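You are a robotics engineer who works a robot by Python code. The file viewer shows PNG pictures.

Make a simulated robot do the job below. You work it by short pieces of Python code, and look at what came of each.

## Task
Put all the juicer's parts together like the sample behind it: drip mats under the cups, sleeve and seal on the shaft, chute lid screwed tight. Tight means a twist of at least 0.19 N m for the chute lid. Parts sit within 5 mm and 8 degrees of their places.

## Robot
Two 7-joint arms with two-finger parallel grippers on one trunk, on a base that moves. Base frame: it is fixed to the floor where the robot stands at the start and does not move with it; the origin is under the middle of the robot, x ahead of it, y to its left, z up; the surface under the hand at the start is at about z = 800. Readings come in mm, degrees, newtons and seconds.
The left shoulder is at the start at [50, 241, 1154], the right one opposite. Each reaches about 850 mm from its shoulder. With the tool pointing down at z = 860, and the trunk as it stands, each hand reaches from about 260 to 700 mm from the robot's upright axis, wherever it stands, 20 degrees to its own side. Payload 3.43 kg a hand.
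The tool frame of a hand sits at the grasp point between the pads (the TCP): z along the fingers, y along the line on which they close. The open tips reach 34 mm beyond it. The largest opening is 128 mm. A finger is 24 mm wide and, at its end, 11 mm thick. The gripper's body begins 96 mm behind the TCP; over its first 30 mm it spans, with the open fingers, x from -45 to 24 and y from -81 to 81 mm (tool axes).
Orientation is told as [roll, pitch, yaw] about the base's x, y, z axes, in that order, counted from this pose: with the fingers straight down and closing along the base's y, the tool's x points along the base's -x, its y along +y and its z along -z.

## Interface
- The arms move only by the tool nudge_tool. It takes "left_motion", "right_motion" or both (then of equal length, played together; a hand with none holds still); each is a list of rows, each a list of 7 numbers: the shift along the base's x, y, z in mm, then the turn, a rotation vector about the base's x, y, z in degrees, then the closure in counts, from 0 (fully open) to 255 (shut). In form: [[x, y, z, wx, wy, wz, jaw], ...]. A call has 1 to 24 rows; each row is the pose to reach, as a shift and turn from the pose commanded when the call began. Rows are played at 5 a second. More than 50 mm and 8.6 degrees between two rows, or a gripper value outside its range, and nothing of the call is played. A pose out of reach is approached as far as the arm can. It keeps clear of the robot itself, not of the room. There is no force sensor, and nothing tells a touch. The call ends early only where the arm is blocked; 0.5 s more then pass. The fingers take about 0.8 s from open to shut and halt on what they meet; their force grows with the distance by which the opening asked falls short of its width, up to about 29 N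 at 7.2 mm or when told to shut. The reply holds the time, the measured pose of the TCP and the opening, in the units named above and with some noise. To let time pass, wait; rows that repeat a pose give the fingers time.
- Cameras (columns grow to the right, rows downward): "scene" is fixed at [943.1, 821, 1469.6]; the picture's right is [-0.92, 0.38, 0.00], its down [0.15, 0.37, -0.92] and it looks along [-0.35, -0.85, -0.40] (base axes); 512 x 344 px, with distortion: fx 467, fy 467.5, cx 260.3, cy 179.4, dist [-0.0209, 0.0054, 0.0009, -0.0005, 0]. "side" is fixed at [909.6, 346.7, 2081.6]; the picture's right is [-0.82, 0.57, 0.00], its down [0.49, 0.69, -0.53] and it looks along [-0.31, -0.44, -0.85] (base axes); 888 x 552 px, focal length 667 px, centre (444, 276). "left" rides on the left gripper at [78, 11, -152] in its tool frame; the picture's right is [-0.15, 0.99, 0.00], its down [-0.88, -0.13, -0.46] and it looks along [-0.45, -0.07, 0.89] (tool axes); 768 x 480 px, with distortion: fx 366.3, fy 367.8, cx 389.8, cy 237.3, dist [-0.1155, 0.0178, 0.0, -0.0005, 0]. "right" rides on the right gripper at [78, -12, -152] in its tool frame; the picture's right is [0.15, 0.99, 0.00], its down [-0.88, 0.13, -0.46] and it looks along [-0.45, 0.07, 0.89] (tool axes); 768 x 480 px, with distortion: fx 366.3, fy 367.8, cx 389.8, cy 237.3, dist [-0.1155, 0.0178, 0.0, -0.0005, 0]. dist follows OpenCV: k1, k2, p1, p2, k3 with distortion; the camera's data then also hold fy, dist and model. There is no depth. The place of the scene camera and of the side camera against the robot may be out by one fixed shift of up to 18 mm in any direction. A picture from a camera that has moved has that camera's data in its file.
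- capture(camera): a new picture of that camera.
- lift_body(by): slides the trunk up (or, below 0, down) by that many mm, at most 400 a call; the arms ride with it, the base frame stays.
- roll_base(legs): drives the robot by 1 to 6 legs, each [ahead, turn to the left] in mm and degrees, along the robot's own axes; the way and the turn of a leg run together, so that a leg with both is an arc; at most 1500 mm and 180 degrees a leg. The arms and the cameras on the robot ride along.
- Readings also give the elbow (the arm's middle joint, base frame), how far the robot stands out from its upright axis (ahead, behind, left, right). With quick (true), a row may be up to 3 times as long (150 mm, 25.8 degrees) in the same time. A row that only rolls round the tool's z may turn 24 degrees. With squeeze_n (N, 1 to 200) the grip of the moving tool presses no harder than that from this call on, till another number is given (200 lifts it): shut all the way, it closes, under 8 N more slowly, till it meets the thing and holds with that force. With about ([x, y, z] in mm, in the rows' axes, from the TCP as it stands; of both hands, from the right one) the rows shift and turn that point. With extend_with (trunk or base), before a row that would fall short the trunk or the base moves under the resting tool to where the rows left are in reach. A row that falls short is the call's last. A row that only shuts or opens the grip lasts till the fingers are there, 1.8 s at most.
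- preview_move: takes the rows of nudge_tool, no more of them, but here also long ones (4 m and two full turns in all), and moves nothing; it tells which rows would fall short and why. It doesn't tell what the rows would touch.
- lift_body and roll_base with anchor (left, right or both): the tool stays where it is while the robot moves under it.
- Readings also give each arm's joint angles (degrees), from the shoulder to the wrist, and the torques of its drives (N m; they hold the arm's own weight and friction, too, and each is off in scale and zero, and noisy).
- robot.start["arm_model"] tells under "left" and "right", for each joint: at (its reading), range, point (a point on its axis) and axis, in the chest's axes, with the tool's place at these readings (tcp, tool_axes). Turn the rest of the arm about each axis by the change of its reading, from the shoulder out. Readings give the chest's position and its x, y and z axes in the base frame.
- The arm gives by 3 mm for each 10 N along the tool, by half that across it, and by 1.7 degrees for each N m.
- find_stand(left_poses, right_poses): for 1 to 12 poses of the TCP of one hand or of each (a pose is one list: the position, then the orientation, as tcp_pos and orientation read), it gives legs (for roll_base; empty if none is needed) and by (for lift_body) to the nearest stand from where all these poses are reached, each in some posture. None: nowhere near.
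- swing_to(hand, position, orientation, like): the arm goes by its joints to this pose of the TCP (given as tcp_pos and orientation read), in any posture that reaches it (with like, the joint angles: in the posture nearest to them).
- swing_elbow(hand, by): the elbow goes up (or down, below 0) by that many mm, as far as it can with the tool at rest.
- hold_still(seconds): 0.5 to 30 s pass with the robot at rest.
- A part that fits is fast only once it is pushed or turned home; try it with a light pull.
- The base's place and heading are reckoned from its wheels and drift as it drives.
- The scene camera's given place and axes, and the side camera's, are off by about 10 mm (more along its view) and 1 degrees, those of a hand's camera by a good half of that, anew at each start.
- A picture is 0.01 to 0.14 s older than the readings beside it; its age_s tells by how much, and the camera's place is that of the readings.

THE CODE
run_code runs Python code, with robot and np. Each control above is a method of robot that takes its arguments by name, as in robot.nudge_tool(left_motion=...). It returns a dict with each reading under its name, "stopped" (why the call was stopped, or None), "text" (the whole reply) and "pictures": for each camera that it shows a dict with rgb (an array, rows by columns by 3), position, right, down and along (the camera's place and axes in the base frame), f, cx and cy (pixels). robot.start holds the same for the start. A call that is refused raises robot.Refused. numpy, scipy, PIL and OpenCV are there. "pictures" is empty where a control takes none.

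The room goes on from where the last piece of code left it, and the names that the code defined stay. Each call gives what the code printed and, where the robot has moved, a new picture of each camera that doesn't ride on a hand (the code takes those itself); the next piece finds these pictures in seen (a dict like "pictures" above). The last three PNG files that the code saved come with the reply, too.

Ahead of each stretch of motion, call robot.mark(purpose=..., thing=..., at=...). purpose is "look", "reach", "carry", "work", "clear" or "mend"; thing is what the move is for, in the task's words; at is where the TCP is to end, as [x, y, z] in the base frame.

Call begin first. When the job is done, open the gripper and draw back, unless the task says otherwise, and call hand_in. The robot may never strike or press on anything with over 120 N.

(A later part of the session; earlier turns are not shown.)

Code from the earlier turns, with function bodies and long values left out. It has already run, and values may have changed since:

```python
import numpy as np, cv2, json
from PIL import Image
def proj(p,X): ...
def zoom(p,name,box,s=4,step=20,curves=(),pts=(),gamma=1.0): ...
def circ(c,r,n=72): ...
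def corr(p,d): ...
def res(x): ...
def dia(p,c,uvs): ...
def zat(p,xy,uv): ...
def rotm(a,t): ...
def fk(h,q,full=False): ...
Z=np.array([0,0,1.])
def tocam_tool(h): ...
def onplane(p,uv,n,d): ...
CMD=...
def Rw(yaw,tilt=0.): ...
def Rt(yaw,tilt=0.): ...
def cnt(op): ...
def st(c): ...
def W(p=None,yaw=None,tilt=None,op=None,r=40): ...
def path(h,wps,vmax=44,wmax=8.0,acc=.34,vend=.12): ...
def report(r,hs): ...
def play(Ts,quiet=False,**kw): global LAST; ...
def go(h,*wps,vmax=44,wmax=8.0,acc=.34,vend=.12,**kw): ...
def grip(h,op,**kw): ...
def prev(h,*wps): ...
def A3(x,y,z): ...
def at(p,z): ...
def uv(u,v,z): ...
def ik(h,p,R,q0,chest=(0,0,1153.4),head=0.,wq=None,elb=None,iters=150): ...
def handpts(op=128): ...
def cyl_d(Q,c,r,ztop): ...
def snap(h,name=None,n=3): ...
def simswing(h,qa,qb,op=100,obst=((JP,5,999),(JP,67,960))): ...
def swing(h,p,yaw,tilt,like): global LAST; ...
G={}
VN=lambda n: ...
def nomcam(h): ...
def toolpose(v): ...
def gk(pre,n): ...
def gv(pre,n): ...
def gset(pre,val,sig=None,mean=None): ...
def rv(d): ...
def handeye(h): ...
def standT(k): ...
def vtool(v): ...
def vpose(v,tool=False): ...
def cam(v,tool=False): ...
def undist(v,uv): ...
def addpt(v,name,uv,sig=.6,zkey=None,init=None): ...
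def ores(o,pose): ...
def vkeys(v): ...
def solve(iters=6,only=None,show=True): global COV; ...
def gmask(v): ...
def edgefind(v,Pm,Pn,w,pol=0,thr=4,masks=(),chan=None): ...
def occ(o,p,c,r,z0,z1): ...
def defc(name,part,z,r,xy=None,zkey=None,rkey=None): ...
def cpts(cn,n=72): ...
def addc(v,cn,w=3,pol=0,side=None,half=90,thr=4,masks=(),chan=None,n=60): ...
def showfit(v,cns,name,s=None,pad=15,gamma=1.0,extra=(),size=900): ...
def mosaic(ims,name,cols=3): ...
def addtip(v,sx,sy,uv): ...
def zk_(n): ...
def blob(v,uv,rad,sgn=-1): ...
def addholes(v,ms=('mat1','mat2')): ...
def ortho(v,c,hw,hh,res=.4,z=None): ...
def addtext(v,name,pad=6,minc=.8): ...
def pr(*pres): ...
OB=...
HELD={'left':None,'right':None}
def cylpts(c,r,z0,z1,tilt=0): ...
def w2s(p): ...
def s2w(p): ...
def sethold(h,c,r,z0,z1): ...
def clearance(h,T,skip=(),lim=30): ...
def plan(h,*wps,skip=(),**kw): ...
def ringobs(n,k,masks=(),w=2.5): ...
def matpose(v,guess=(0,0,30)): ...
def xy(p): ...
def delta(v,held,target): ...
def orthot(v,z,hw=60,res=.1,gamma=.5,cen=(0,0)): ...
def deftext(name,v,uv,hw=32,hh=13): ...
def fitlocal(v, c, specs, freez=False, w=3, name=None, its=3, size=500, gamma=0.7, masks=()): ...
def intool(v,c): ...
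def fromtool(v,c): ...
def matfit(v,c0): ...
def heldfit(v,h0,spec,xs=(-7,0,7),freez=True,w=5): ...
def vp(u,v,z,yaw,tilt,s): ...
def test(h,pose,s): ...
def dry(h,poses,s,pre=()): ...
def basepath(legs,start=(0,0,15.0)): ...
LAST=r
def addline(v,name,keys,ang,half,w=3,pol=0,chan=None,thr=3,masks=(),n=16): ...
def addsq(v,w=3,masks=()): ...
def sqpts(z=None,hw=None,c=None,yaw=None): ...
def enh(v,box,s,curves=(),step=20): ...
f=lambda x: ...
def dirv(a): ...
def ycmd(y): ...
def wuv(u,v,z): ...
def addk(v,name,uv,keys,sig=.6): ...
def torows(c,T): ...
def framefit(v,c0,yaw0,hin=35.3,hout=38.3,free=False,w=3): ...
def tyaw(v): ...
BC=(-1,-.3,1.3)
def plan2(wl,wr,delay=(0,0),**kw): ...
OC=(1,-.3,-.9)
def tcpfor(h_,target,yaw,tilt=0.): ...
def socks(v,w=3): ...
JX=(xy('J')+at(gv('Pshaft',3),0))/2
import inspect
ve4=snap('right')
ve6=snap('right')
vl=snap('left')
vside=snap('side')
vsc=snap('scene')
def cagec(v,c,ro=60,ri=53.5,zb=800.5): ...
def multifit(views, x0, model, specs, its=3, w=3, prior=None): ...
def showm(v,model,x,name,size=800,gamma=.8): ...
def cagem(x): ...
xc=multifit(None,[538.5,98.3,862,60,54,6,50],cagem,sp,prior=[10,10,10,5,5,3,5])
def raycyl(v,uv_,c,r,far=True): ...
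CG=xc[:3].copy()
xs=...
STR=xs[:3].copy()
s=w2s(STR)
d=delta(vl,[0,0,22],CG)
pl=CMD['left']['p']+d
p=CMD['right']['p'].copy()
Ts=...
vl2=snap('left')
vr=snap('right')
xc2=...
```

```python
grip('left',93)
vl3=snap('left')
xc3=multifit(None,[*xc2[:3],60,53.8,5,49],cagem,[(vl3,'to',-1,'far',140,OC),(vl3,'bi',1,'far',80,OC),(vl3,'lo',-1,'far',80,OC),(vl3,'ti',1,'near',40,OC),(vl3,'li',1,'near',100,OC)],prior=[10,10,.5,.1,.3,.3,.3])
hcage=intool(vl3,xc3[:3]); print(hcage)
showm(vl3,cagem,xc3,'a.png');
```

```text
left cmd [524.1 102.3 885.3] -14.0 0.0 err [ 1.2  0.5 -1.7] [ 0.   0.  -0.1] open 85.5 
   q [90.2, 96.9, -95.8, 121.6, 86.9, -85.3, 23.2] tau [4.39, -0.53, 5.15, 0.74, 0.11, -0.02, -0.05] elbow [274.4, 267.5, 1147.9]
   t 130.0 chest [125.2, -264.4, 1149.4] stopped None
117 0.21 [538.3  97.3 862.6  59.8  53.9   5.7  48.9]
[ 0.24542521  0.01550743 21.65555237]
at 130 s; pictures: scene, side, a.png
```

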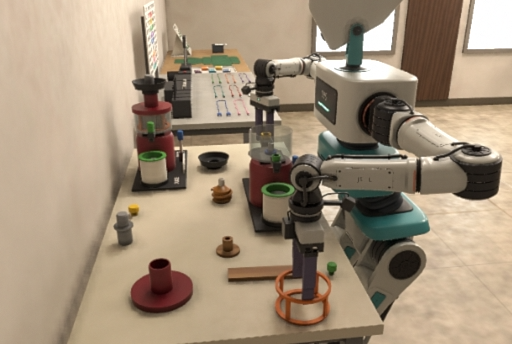

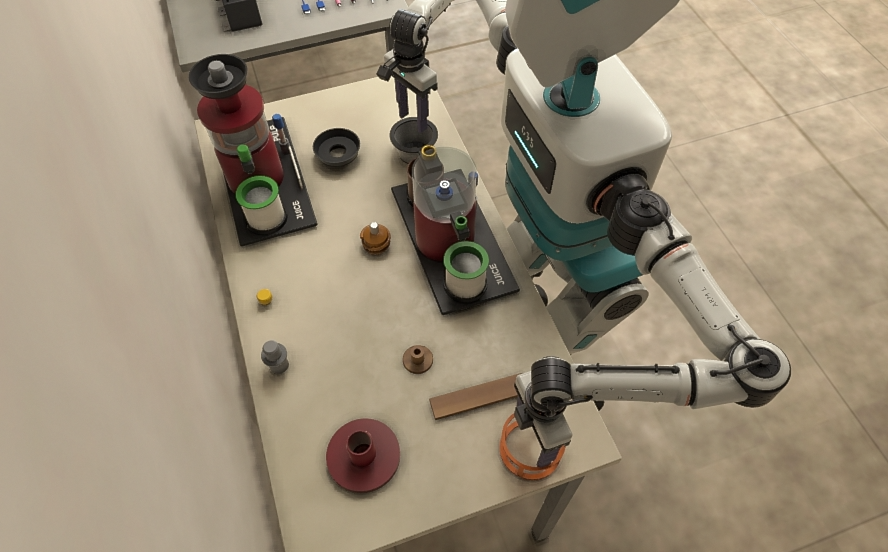

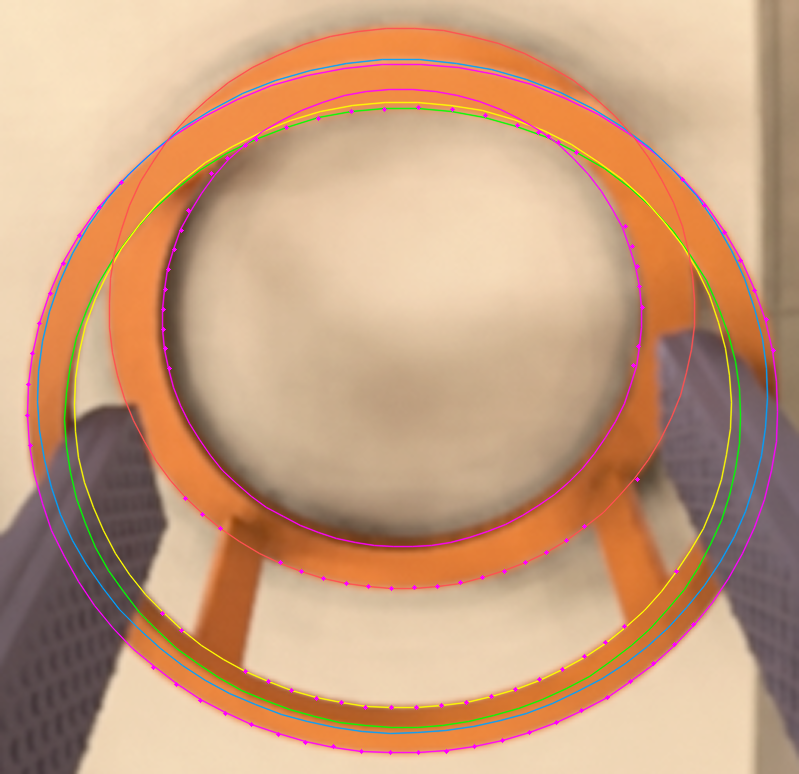

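```python
OB.pop('cage',None)
sethold('left',xc3[:3],60,800.5,862.6)
tp=tcpfor(hcage,at(JX,1054+62),-14,0); print(tp)
p=CMD['left']['p'].copy()
for yw in (-14,-104):
    T=plan('left',W(p+[0,0,45],r=40),W([520,-90,1040],(yw-14)/2,0,r=100),W([tp[0]+40,tp[1]+130,1165],yw,0,r=60),W([tp[0],tp[1],1160],yw,0,r=15),W(tp,yw,0))
    print(np.round(T[:,:4]).tolist())
robot.mark(purpose='carry',thing='cage into the bowl',at=[round(tp[0],1),round(tp[1],1),1054])
go('left',W(p+[0,0,30],-14,0))
vl4=snap('left')
def cagem2(x):
    c=np.array(x[:3]); return dict(to=(c,59.8),ti=(c,53.9),bi=(c-5.7*Z,53.9),lo=(c+[x[3],x[4],-57.1],59.8),li=(c+[x[3],x[4],-57.1],48.95))
def cagefit(v,h,name='a.png'):
    x=multifit(None,[*fromtool(v,h),0,0],cagem2,[(v,'to',-1,'far',140,OC),(v,'bi',1,'far',80,OC),(v,'lo',-1,'far',80,OC),(v,'ti',1,'near',40,OC),(v,'li',1,'near',100,OC)],prior=[10,10,5,10,10])
    print('top',np.round(intool(v,x[:3]),1),'bottom',np.round(intool(v,x[:3]+[x[3],x[4],-57.1]),1)); showm(v,cagem2,x,name); return x
x4=cagefit(vl4,hcage)
```

```text
[ 385.10998738 -402.84457763 1137.65555237]
18 rows: every row is in reach | near: {'bowl': (9, 18.0)}
[[524.0, 102.0, 900.0, -14.0], [524.0, 96.0, 927.0, -14.0], [523.0, 63.0, 953.0, -14.0], [522.0, 26.0, 974.0, -14.0], [522.0, -10.0, 995.0, -14.0], [518.0, -47.0, 1016.0, -14.0], [512.0, -82.0, 1038.0, -14.0], [502.0, -117.0, 1059.0, -14.0], [488.0, -150.0, 1081.0, -14.0], [472.0, -183.0, 1103.0, -14.0], [455.0, -215.0, 1125.0, -14.0], [439.0, -247.0, 1146.0, -14.0], [423.0, -284.0, 1159.0, -14.0], [409.0, -324.0, 1163.0, -14.0], [397.0, -364.0, 1161.0, -14.0], [387.0, -396.0, 1159.0, -14.0], [385.0, -403.0, 1143.0, -14.0], [385.0, -403.0, 1138.0, -14.0]]
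19 rows: every row is in reach | near: {'bowl': (9, 19.0)}
[[524.0, 102.0, 899.0, -14.0], [524.0, 96.0, 926.0, -15.0], [523.0, 66.0, 951.0, -23.0], [523.0, 33.0, 970.0, -30.0], [522.0, 1.0, 988.0, -38.0], [520.0, -31.0, 1007.0, -45.0], [516.0, -63.0, 1026.0, -53.0], [509.0, -94.0, 1045.0, -60.0], [499.0, -126.0, 1065.0, -68.0], [485.0, -157.0, 1086.0, -75.0], [470.0, -187.0, 1106.0, -83.0], [454.0, -218.0, 1127.0, -90.0], [438.0, -250.0, 1147.0, -98.0], [422.0, -287.0, 1159.0, -102.0], [409.0, -326.0, 1163.0, -104.0], [397.0, -365.0, 1161.0, -104.0], [387.0, -397.0, 1159.0, -104.0], [385.0, -403.0, 1143.0, -104.0], [385.0, -403.0, 1138.0, -104.0]]
left cmd [524.1 102.3 915.3] -14.0 0.0 err [ 0.7  0.6 -0.7] [-0.02 -0.1   0.  ] open 85.5 
   q [92.3, 97.3, -91.7, 121.8, 90.0, -90.6, 22.9] tau [4.71, -1.26, 5.45, 0.24, 0.19, -0.08, -0.11] elbow [270.8, 266.2, 1146.6]
   t 133.2 chest [125.2, -264.4, 1149.4] stopped None
113 0.2 [537.8  98.1 893.5  -0.2  -0.1]
top [ 0.4  0.  21.4] bottom [ 0.6 -0.2 78.5]
at 133 s; pictures: scene, side, a.png
```

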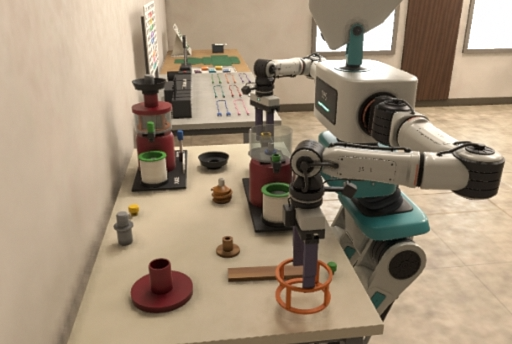

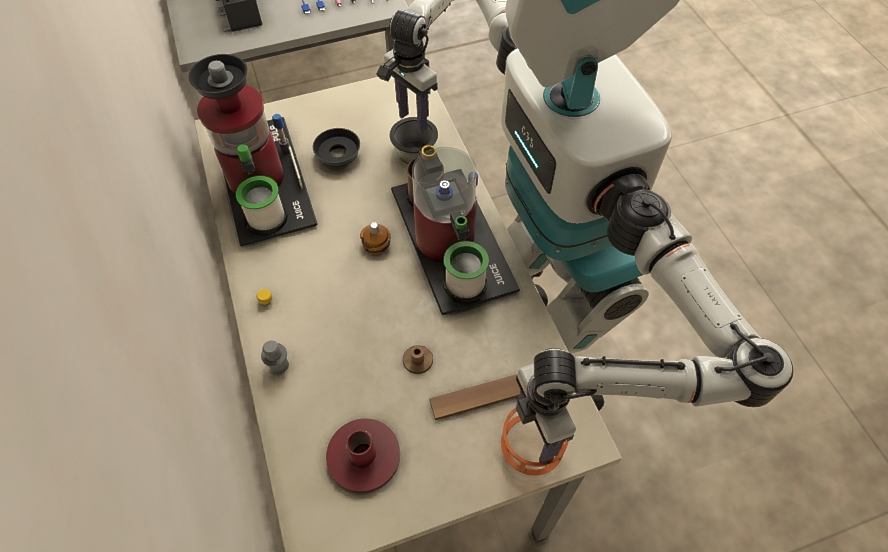

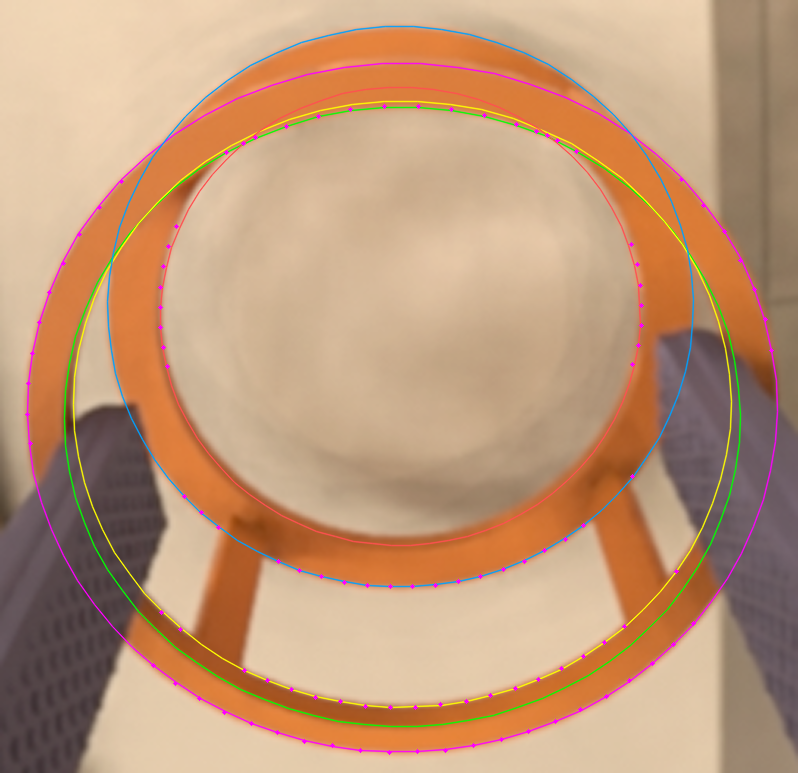

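```python
T=plan('left',W([523,40,975],-14,0,r=60),W([515,-90,1050],-14,0,r=100),W([tp[0]+40,tp[1]+130,1168],-14,0,r=60),W([tp[0],tp[1],1160],-14,0,r=15),W(tp,-14,0),vmax=38)
play({'left':T})
vl5=snap('left'); x5=cagefit(vl5,hcage); print(x5[:3]-JX)
zoom(vl5,'b.png',(130,20,640,380),1.9,0,curves=[proj(cam(vl5),circ(at(JX,1044),62.5)),proj(cam(vl5),circ(at(JX,1044),65.5)),proj(cam(vl5),circ(at(JX,1004.5),9)),proj(cam(vl5),circ(at(JX,977),18))],gamma=.8);
```

```text
19 rows: every row is in reach | near: {'bowl': (9, 19.0)}
left cmd [ 385.1 -402.8 1137.7] -14.0 0.0 err [1. 0. 0.] [0. 0. 0.] open 85.5 
   q [125.6, -0.4, -82.1, 91.3, 125.9, -95.5, 94.5] tau [9.79, 3.95, 4.7, -2.41, 0.09, 0.09, -0.03] elbow [463.6, -119.3, 1334.7]
   t 139.6 chest [123.1, -264.7, 1152.2] stopped None
107 0.2 [ 391.7 -405.9 1115.9   -0.4    0.2]
top [ 0.1 -0.2 21.5] bottom [ 0.4 -0.1 78.6]
[   0.55828234   -0.02749052 1115.87953804]
at 140 s; pictures: scene, side, a.png, b.png
```

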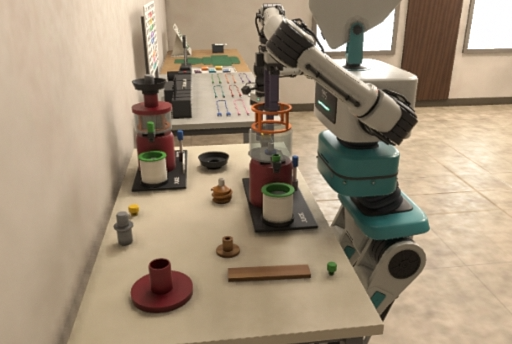

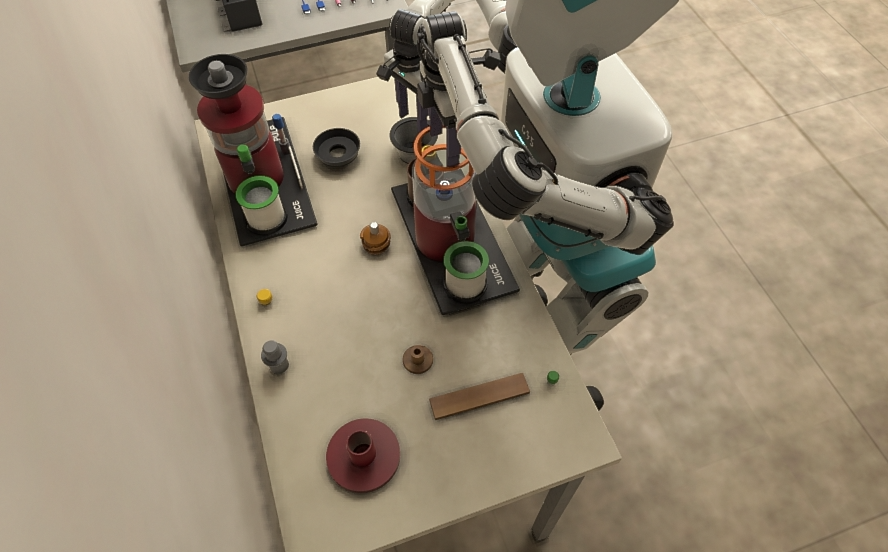

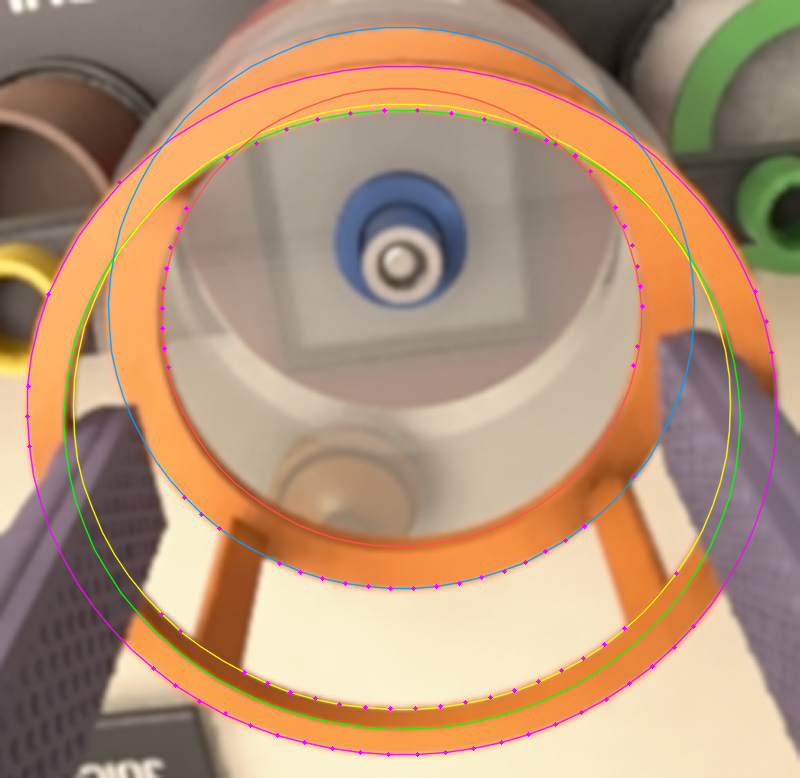

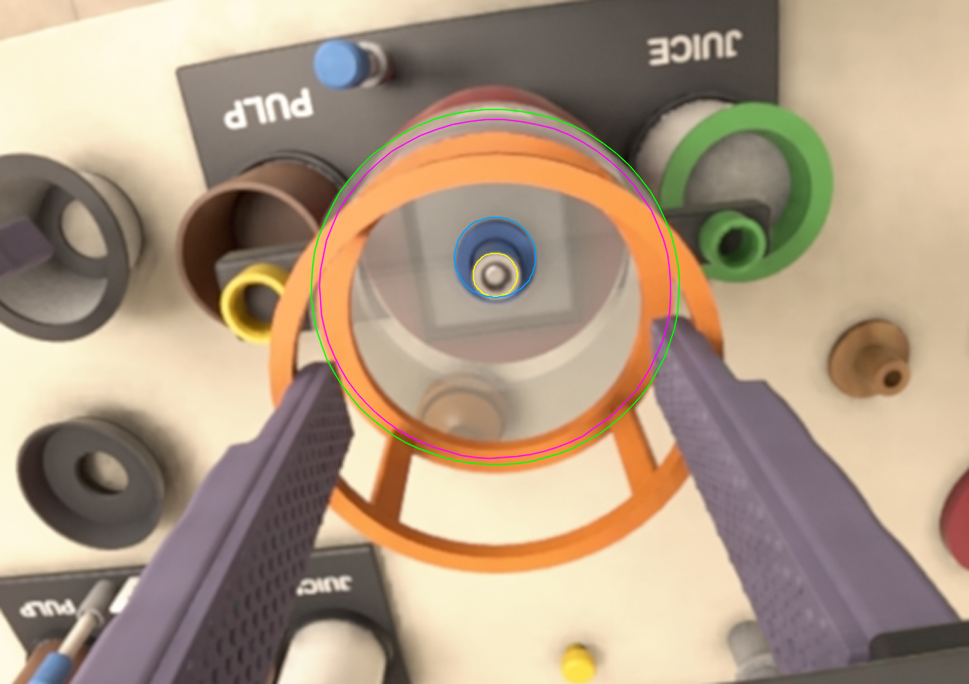

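```python
cs=fitlocal(vl5,at(JX,977),[(0,18,-1,'far',110,BC),(-7,18,-1,'near',60,BC),(27.5,9,0,'near',120)],name='a.png'); print(cs,fitlocal.q)
tgt=(cs*0.5+JX*0.5); 
hcage=intool(vl5,x5[:3]); hb=intool(vl5,x5[:3]+[x5[3],x5[4],-62])
d=delta(vl5,hb,at(tgt,970.0)); print(d)
p=CMD['left']['p'].copy(); q=p+[d[0]-0.3,d[1],0]
T=np.array([np.r_[q+[0,0,-z],-14,0,93] for z in (4,10,18,32,50,66,77,-d[2]-1)])
play({'left':T})
vl6=snap('left'); x6=cagefit(vl6,hcage,'b.png'); print(x6[:3]-JX)
```

```text
[ 391.1498443  -405.89867338  977.        ] (60, 0.35)
[ -0.1861228   -0.15804134 -83.87953804]
left cmd [ 384.6 -403.  1054.8] -14.0 0.0 err [ 0.9 -0.3  0.8] [-0.02 -0.1  -0.1 ] open 85.5 
   q [119.4, -0.3, -88.8, 100.5, 119.1, -86.0, 98.4] tau [9.85, 1.61, 4.04, -1.65, 0.2, 0.01, 0.01] elbow [486.2, -120.1, 1301.7]
   t 143.5 chest [123.0, -264.7, 1152.1] stopped None
118 0.21 [ 391.5 -406.1 1033.6   -0.3   -0. ]
top [-0.  -0.2 21.5] bottom [ 0.3 -0.3 78.6]
[   0.3419923    -0.17381197 1033.5636003 ]
at 144 s; pictures: scene, side, a.png, b.png
```

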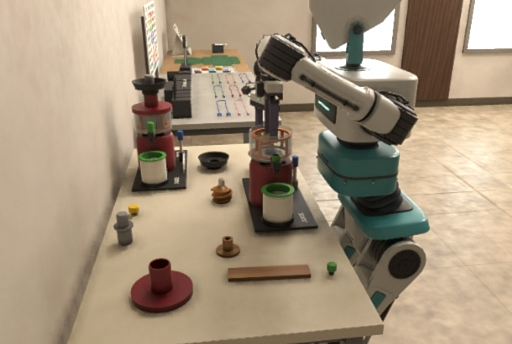

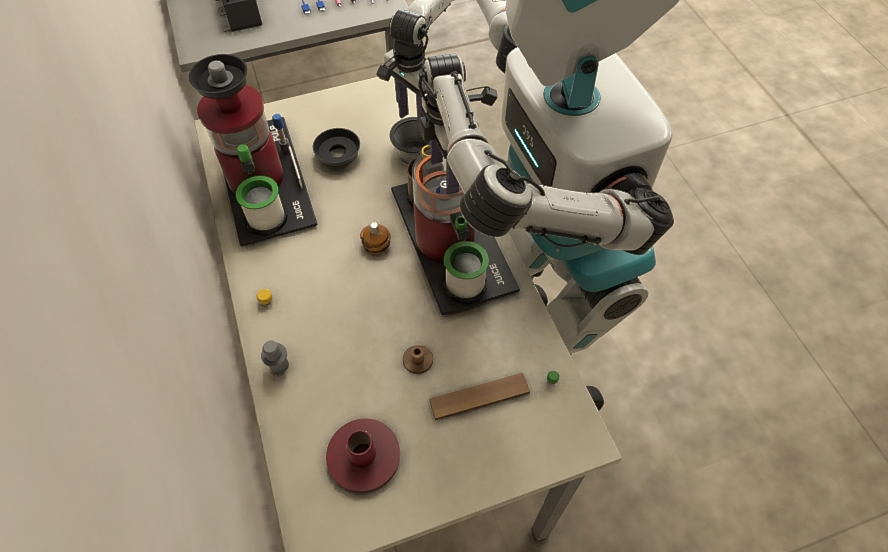

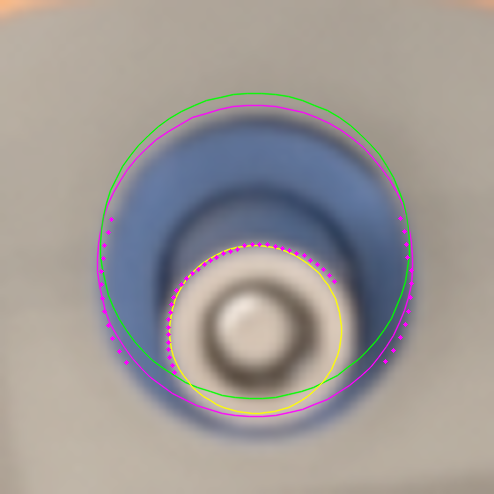

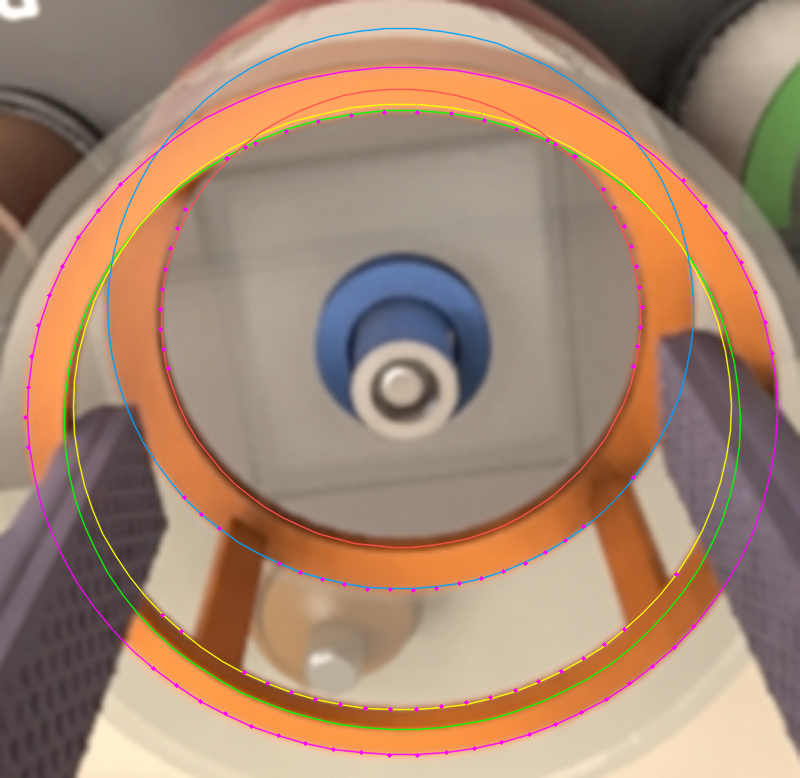

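```python
p=CMD['left']['p'].copy()
play({'left':np.array([np.r_[p+[0,0,-2],-14,0,93]])})
robot.mark(purpose='clear',thing='cage',at=list(np.round(p+[0,0,-2],1)))
grip('left',68); HELD['left']=None
vl7=snap('left'); x7=cagefit(vl7,hcage,'b.png'); print(x7[:3]-JX)
def sealm(x):
    c=np.array(x[:3]); return dict(t=(c,18),b=(c-7*Z,18))
xz=multifit(None,[391.5,-406,977],sealm,[(v,'t',-1,'far',100,BC) for v in (vl5,vl6,vl7,ve6)]+[(v,'b',-1,'near',70,BC) for v in (vl5,vl6,vl7,ve6)],w=4)
mosaic([showm(v,sealm,xz,None,size=420) for v in (vl5,vl7,ve6)],'a.png') if False else None
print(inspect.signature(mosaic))
showm(vl7,sealm,xz,'a.png',size=420);showm(ve6,sealm,xz,'c.png',size=420);
```

```text
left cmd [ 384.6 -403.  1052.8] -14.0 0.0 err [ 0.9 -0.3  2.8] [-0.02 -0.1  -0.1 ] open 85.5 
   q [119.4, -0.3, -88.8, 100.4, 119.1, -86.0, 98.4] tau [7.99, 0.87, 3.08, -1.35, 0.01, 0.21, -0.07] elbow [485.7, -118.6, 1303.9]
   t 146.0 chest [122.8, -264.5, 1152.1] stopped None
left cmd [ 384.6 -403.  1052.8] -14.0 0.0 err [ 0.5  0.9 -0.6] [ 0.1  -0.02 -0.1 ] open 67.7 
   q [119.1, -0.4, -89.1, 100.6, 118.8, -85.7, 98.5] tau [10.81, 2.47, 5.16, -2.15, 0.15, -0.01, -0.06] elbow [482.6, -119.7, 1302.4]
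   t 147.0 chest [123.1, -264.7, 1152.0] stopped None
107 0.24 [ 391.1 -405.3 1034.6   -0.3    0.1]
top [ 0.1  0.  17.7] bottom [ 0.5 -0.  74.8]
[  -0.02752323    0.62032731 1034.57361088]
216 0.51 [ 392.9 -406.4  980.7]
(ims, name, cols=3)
at 147 s; pictures: scene, side, b.png, a.png, c.png
```

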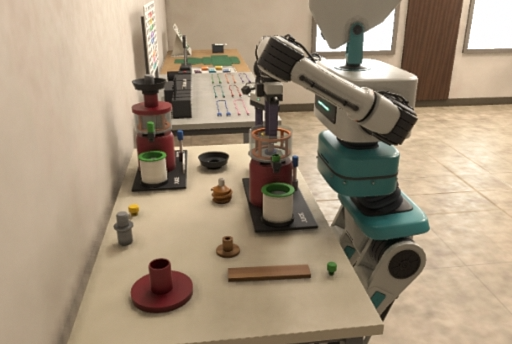

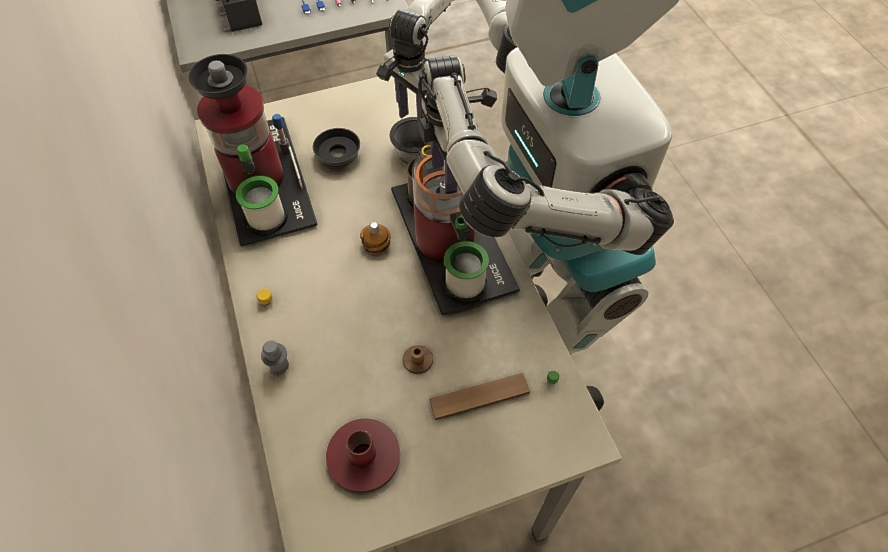

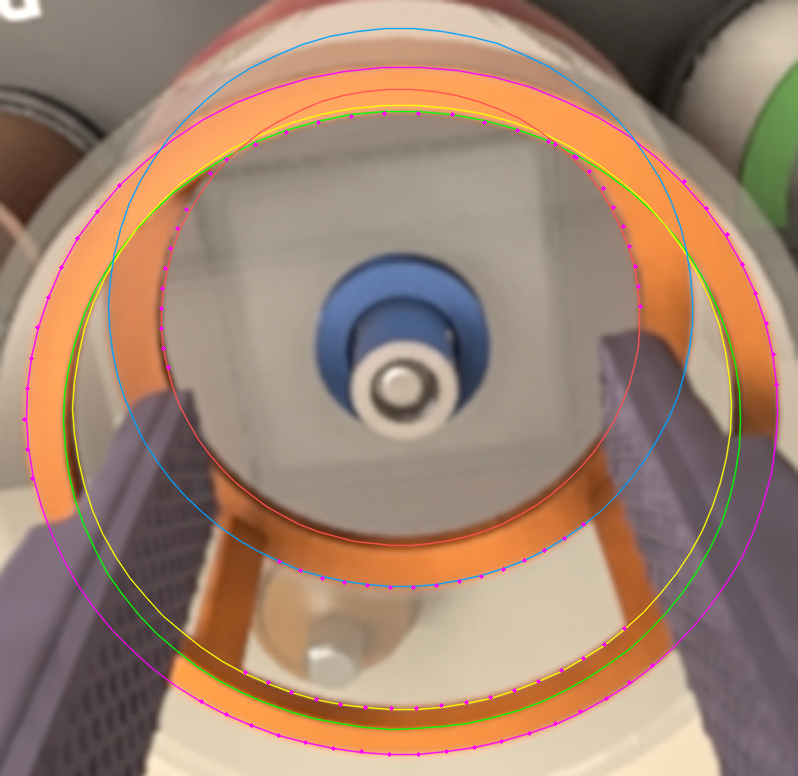

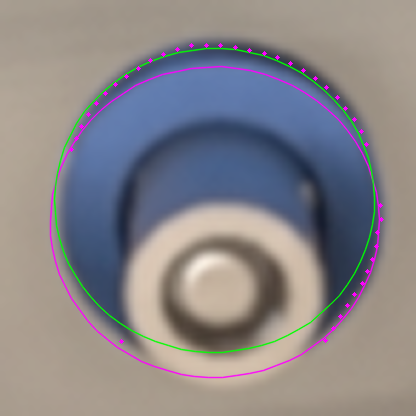

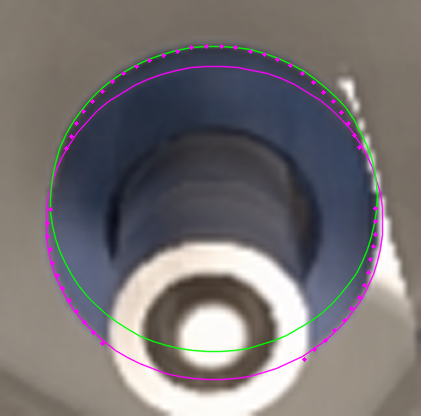

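```python
FLOOR=971.5
vr=snap('right')
def strm(x):
    c=np.array(x[:3]); return dict(o=(c,x[3]),i=(c,x[4]),h=(at(c,800.5+x[6]),x[5]),f=(at(c,800.5+x[6]),x[7]))
xs=multifit(None,[296.8,-677.8,868,60,48.2,22,3,37],strm,[(ve4,'o',1,'far',100,None),(vr,'o',1,'far',130,None),(vr,'o',1,'near',60,None),(vr,'i',-1,'near',80,None),(vr,'h',-1,'near',80,None),(vside,'o',1,'far',110,None),(vsc,'o',1,'far',60,None)],prior=[10,10,5,1,3,3,1,1],w=4)
showm(vr,strm,xs,'a.png',gamma=.6); showm(ve4,strm,xs,'b.png',gamma=.6);
print(gv('Pchute',3))
```

```text
216 0.18 [ 295.5 -679.1  867.    60.7   48.7   21.2    2.8   37. ]
[810.52840964 -75.39570437 879.72574574]
at 147 s; pictures: a.png, b.png
```

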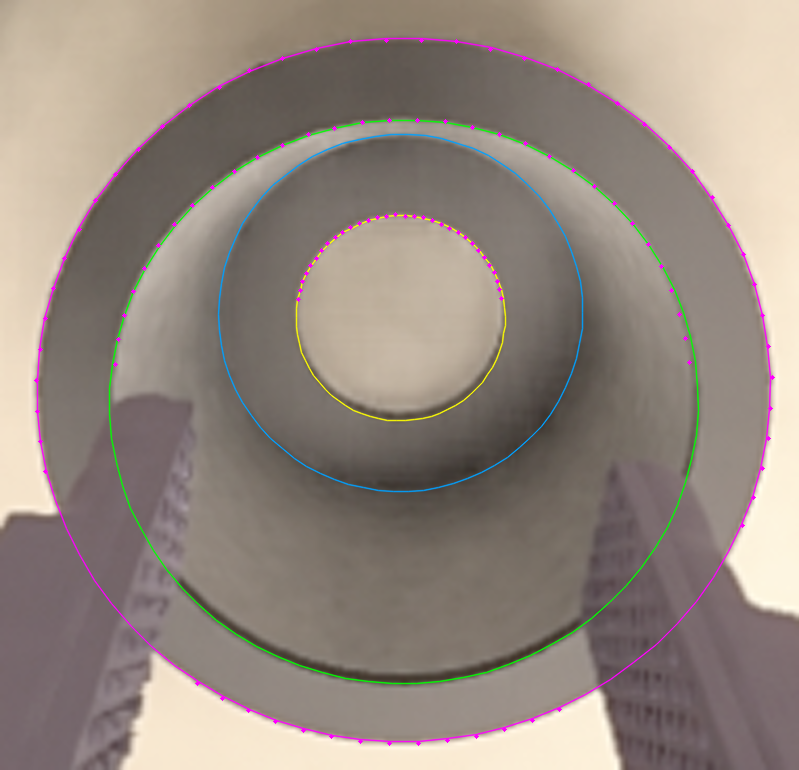

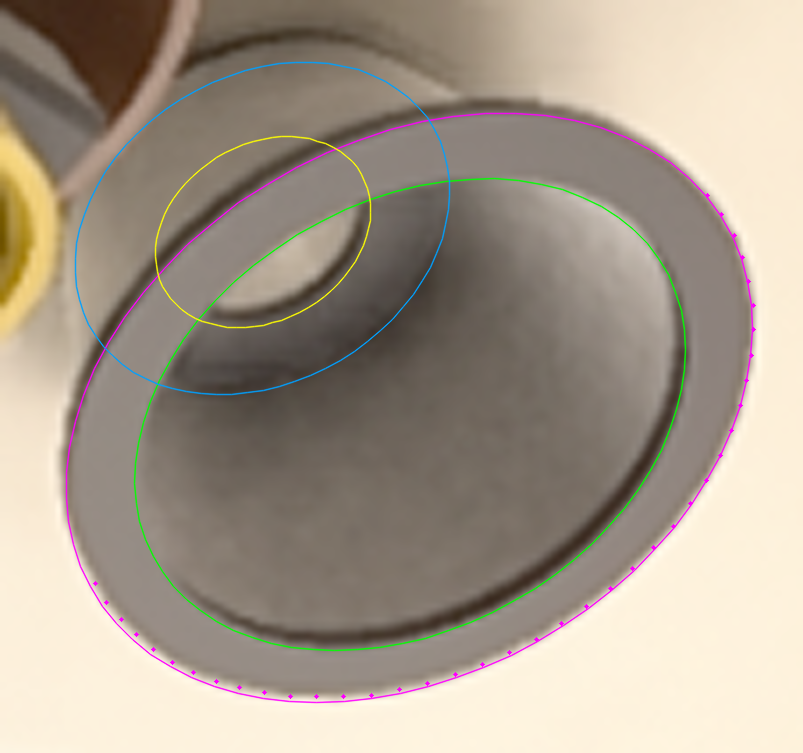

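```python
STR=xs[:3].copy(); CH=gv('Pchute',3); sc=w2s(CH)
d=delta(vr,[0,0,24],STR); prr=CMD['right']['p']+d; print(d,prr,sc)
p=CMD['left']['p'].copy()
Ts=plan2([W(p+[0,0,62],r=30),W([sc[0]-190,sc[1]-150,1110],20,0,72,r=150),W([sc[0],sc[1],1000],55,0,72,r=40),W([sc[0],sc[1],955],55,0,72)],[W(prr,-170,0,56)],delay=(0,8))
print(np.round(Ts['left']).tolist())
robot.mark(purpose='reach',thing='strainer (right hand) and chute lid (left hand)',at=list(np.round(prr,1)))
play(Ts)
vr2=snap('right'); vlid=snap('left')
def strm2(x):
    c=np.array(x[:3]); b=c+[x[3],x[4],-63.7]; return dict(o=(c,60.7),i=(c,48.7),h=(b,21.2))
def strfit(v,c,name='a.png',pz=3):
    x=multifit(None,[*c,0,0],strm2,[(v,'o',0,'far',130,None),(v,'o',0,'near',60,None),(v,'i',-1,'near',80,None),(v,'h',0,'near',80,None)],prior=[10,10,pz,10,10])
    print('top',np.round(intool(v,x[:3]),1),'bottom',np.round(intool(v,x[:3]+[x[3],x[4],-63.7]),1)); showm(v,strm2,x,name,gamma=.6); return x
xs2=strfit(vr2,STR)
Image.fromarray(vlid['rgb']).save('b.png')
```

```text
[ -2.40284415  -2.82932712 -53.31242728] [ 293.10000992 -677.65461453  891.68757272] [799.39201776 -66.17964864 879.72574574]
18 rows: every row is in reach | near: {'left': {'bowl': (0, 0.0)}, 'right': {'strainer': (0, 10.8)}}
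[[385.0, -403.0, 1067.0, -14.0, 0.0, 68.0], [386.0, -402.0, 1095.0, -14.0, 0.0, 68.0], [411.0, -381.0, 1114.0, -10.0, 0.0, 68.0], [443.0, -355.0, 1114.0, -5.0, 0.0, 69.0], [475.0, -328.0, 1113.0, -0.0, 0.0, 70.0], [507.0, -301.0, 1112.0, 5.0, 0.0, 70.0], [539.0, -275.0, 1110.0, 10.0, 0.0, 71.0], [571.0, -248.0, 1105.0, 15.0, 0.0, 71.0], [603.0, -222.0, 1097.0, 20.0, 0.0, 71.0], [635.0, -197.0, 1087.0, 25.0, 0.0, 72.0], [666.0, -172.0, 1075.0, 31.0, 0.0, 72.0], [696.0, -148.0, 1060.0, 36.0, 0.0, 72.0], [726.0, -124.0, 1042.0, 42.0, 0.0, 72.0], [756.0, -100.0, 1025.0, 47.0, 0.0, 72.0], [785.0, -77.0, 1006.0, 52.0, 0.0, 72.0], [799.0, -66.0, 979.0, 55.0, 0.0, 72.0], [799.0, -66.0, 960.0, 55.0, 0.0, 72.0], [799.0, -66.0, 955.0, 55.0, 0.0, 72.0]]
left cmd [799.4 -66.2 955. ] 55.0 0.0 err [ 0.6  2.  -0.1] [-0.05  0.28  0.2 ] open 71.5 
   q [99.9, 31.7, -106.0, 45.5, 103.7, -88.5, 80.2] tau [17.05, -1.15, 4.06, -0.49, 0.07, 0.11, -0.01] elbow [522.2, 42.5, 1194.8]
right cmd [ 293.1 -677.7  891.7] -170.0 0.0 err [ 1.4 -0.7 -1.4] [ 0.12 -0.08 -0.1 ] open 55.9 
   q [93.5, 99.7, -100.1, 140.9, -95.4, 86.1, 19.1] tau [1.79, -1.83, 4.48, 0.43, 0.06, 0.1, -0.11] elbow [20.6, -805.1, 1146.7]
   t 151.0 chest [123.3, -264.7, 1153.7] stopped None
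120 0.09 [ 296.2 -679.8  867.4    0.3    0.1]
top [-0.3  0.  23.1] bottom [-0.1  0.1 86.8]
at 151 s; pictures: scene, side, a.png, b.png
```

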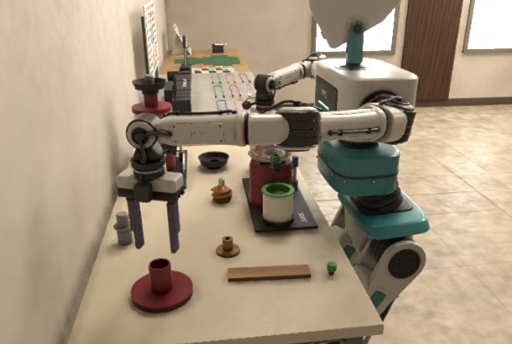

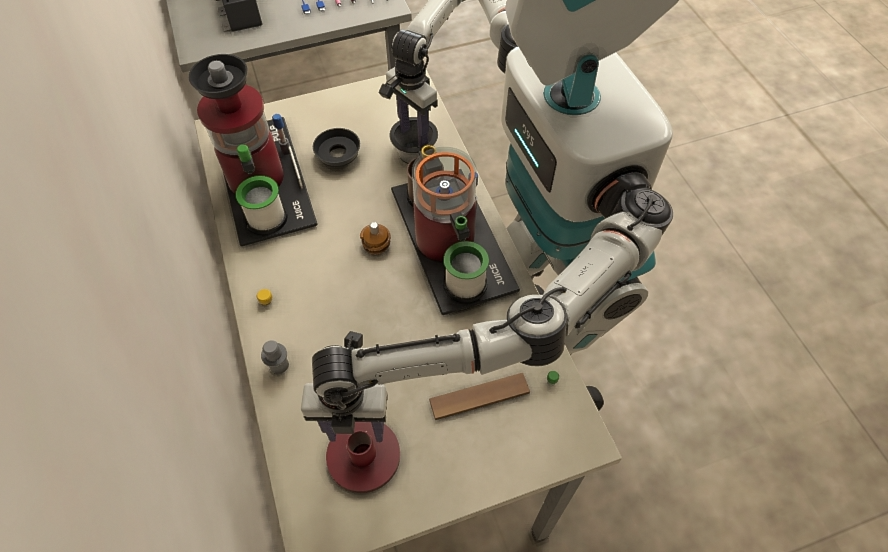

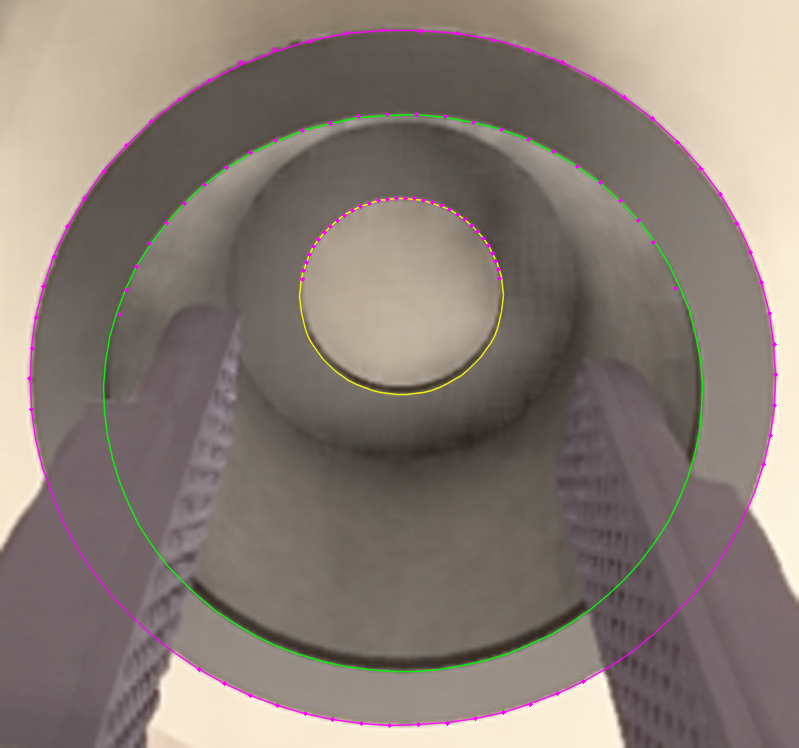

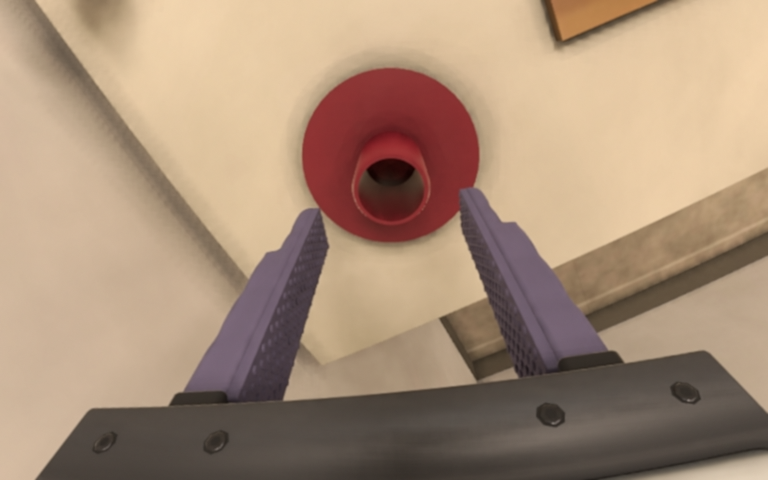

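```python
grip('right',82)
vr3=snap('right'); xs3=strfit(vr3,xs2[:3]); hstr=intool(vr3,xs3[:3])
op=LAST['right_opening']
if op<78:
    OB.pop('strainer',None); sethold('right',xs3[:3],61,800.5,867.4)
    tp=tcpfor(hstr,at(JX,1054+67),-170,0); print(tp)
    robot.mark(purpose='carry',thing='strainer into the bowl',at=[round(tp[0],1),round(tp[1],1),1062])
    p=CMD['right']['p'].copy(); go('right',W(p+[0,0,30],-170,0))
    vr4=snap('right'); xs4=strfit(vr4,fromtool(vr4,hstr),'b.png',pz=10)
```

```text
right cmd [ 293.1 -677.7  891.7] -170.0 0.0 err [ 1.4 -0.7 -1.6] [ 0.21 -0.06 -0.1 ] open 72.2 
   q [93.5, 99.8, -100.1, 141.0, -95.4, 86.1, 19.1] tau [1.81, -1.44, 4.78, 0.32, 0.01, -0.01, -0.09] elbow [20.6, -805.1, 1146.7]
   t 156.1 chest [123.4, -264.8, 1153.7] stopped None
119 0.1 [ 296.9 -680.   867.     0.2    0.2]
top [-0.1  0.2 22.8] bottom [-0.1  0.2 86.5]
[ 384.97694587 -402.58861475 1143.82877683]
right cmd [ 293.1 -677.7  921.7] -170.0 0.0 err [ 1.4  0.8 -0.4] [ 0.12 -0.08 -0.1 ] open 72.2 
   q [96.7, 100.0, -94.1, 141.3, -88.7, 92.3, 19.0] tau [1.36, -1.96, 4.32, -0.06, 0.01, -0.08, -0.17] elbow [18.9, -806.7, 1144.5]
   t 157.3 chest [123.1, -264.4, 1148.4] stopped None
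119 0.1 [ 296.1 -679.3  898.5    0.2    0.1]
top [-0.1  0.2 22.8] bottom [ 0.   0.2 86.5]
at 157 s; pictures: scene, side, a.png, b.png
```

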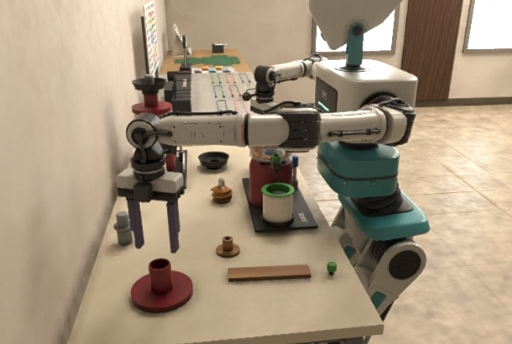

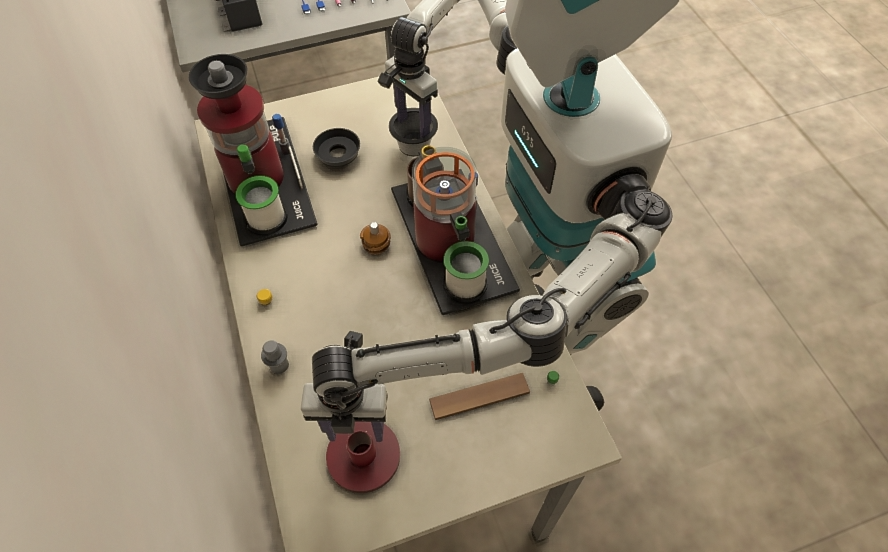

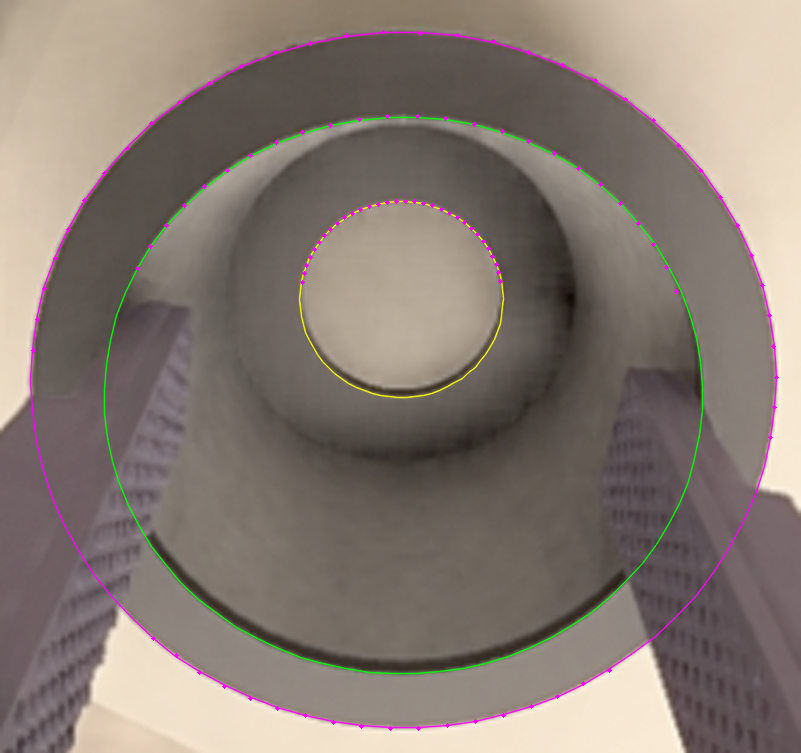

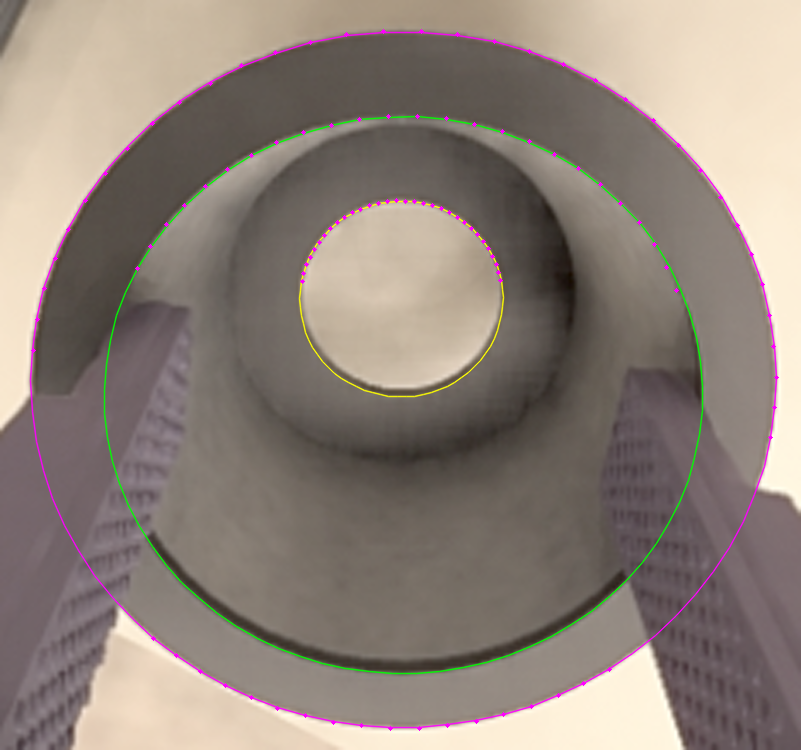

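```python
hstr=intool(vr4,xs4[:3]); tp=tcpfor(hstr,at(JX,1057),-170,0); print(tp)
p=CMD['right']['p'].copy()
T=plan('right',W(p+[2,5,70],r=50),W([325,-590,1120],-170,0,r=70),W([tp[0]-22,tp[1]-75,1162],-170,0,r=40),W([tp[0],tp[1],1160],-170,0,r=14),W(tp,-170,0),vmax=38,skip=('shaft',))
print(np.round(T[:,:3]).tolist())
print(clearance('right',T[:-4],()))
```

```text
[ 384.94027622 -402.56510072 1079.83354056]
16 rows: every row is in reach | near: {'ysock': (18, 16.0), 'bowl': (0, 13.0), 'gsock': (24, 16.0), 'square': (25, 16.0)}
[[293.0, -677.0, 934.0], [294.0, -675.0, 959.0], [298.0, -666.0, 995.0], [304.0, -649.0, 1028.0], [311.0, -630.0, 1059.0], [318.0, -608.0, 1088.0], [327.0, -583.0, 1113.0], [338.0, -553.0, 1133.0], [349.0, -520.0, 1146.0], [360.0, -486.0, 1157.0], [371.0, -451.0, 1161.0], [381.0, -415.0, 1160.0], [385.0, -403.0, 1131.0], [385.0, -403.0, 1101.0], [385.0, -403.0, 1084.0], [385.0, -403.0, 1080.0]]
{'ysock': (19, 6.8), 'bowl': (9, 8.8)}
at 159 s; pictures: scene, side
```

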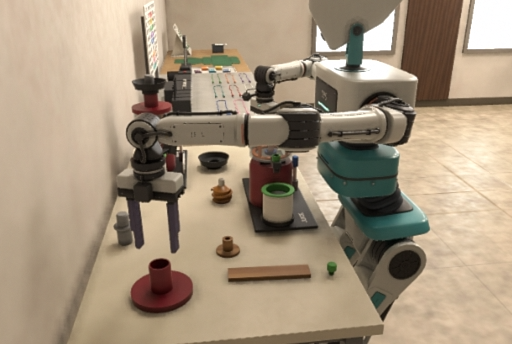

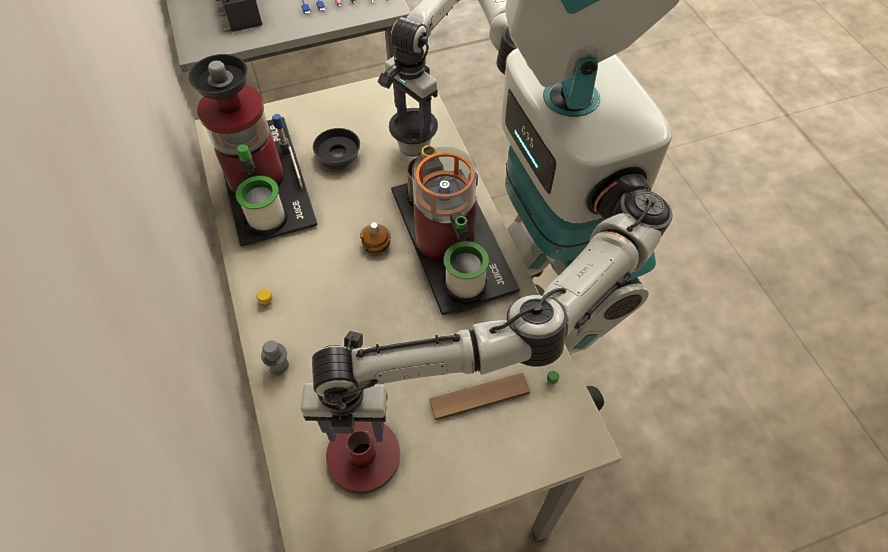

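```python
play({'right':T})
vr5=snap('right'); xs5=strfit(vr5,fromtool(vr5,hstr),'a.png',pz=3); print(xs5[:3]-JX)
zoom(vr5,'b.png',(230,50,560,340),3,0,curves=[proj(cam(vr5),circ(at(JX,1044),62.5)),proj(cam(vr5),circ(at(JX,1044),65.5)),proj(cam(vr5),circ(at(JX,1005),9)),proj(cam(vr5),circ(at(JX,978.5),18))],gamma=.7);
```

```text
right cmd [ 384.9 -402.6 1079.8] -170.0 0.0 err [ 0.8 -0.6 -1.8] [ 0.1   0.02 -0.1 ] open 72.2 
   q [119.0, 29.9, -84.2, 122.5, -58.0, 92.8, 72.5] tau [8.0, -0.3, 5.06, -3.04, -0.02, -0.01, -0.15] elbow [326.1, -700.7, 1287.1]
   t 165.0 chest [124.3, -265.3, 1151.6] stopped None
118 0.18 [ 391.8 -406.4 1056.    -0.8    0.1]
top [ 0.1  0.2 22.7] bottom [-0.7  0.1 86.4]
[   0.66844145   -0.55574808 1056.03520033]
at 165 s; pictures: scene, side, a.png, b.png
```

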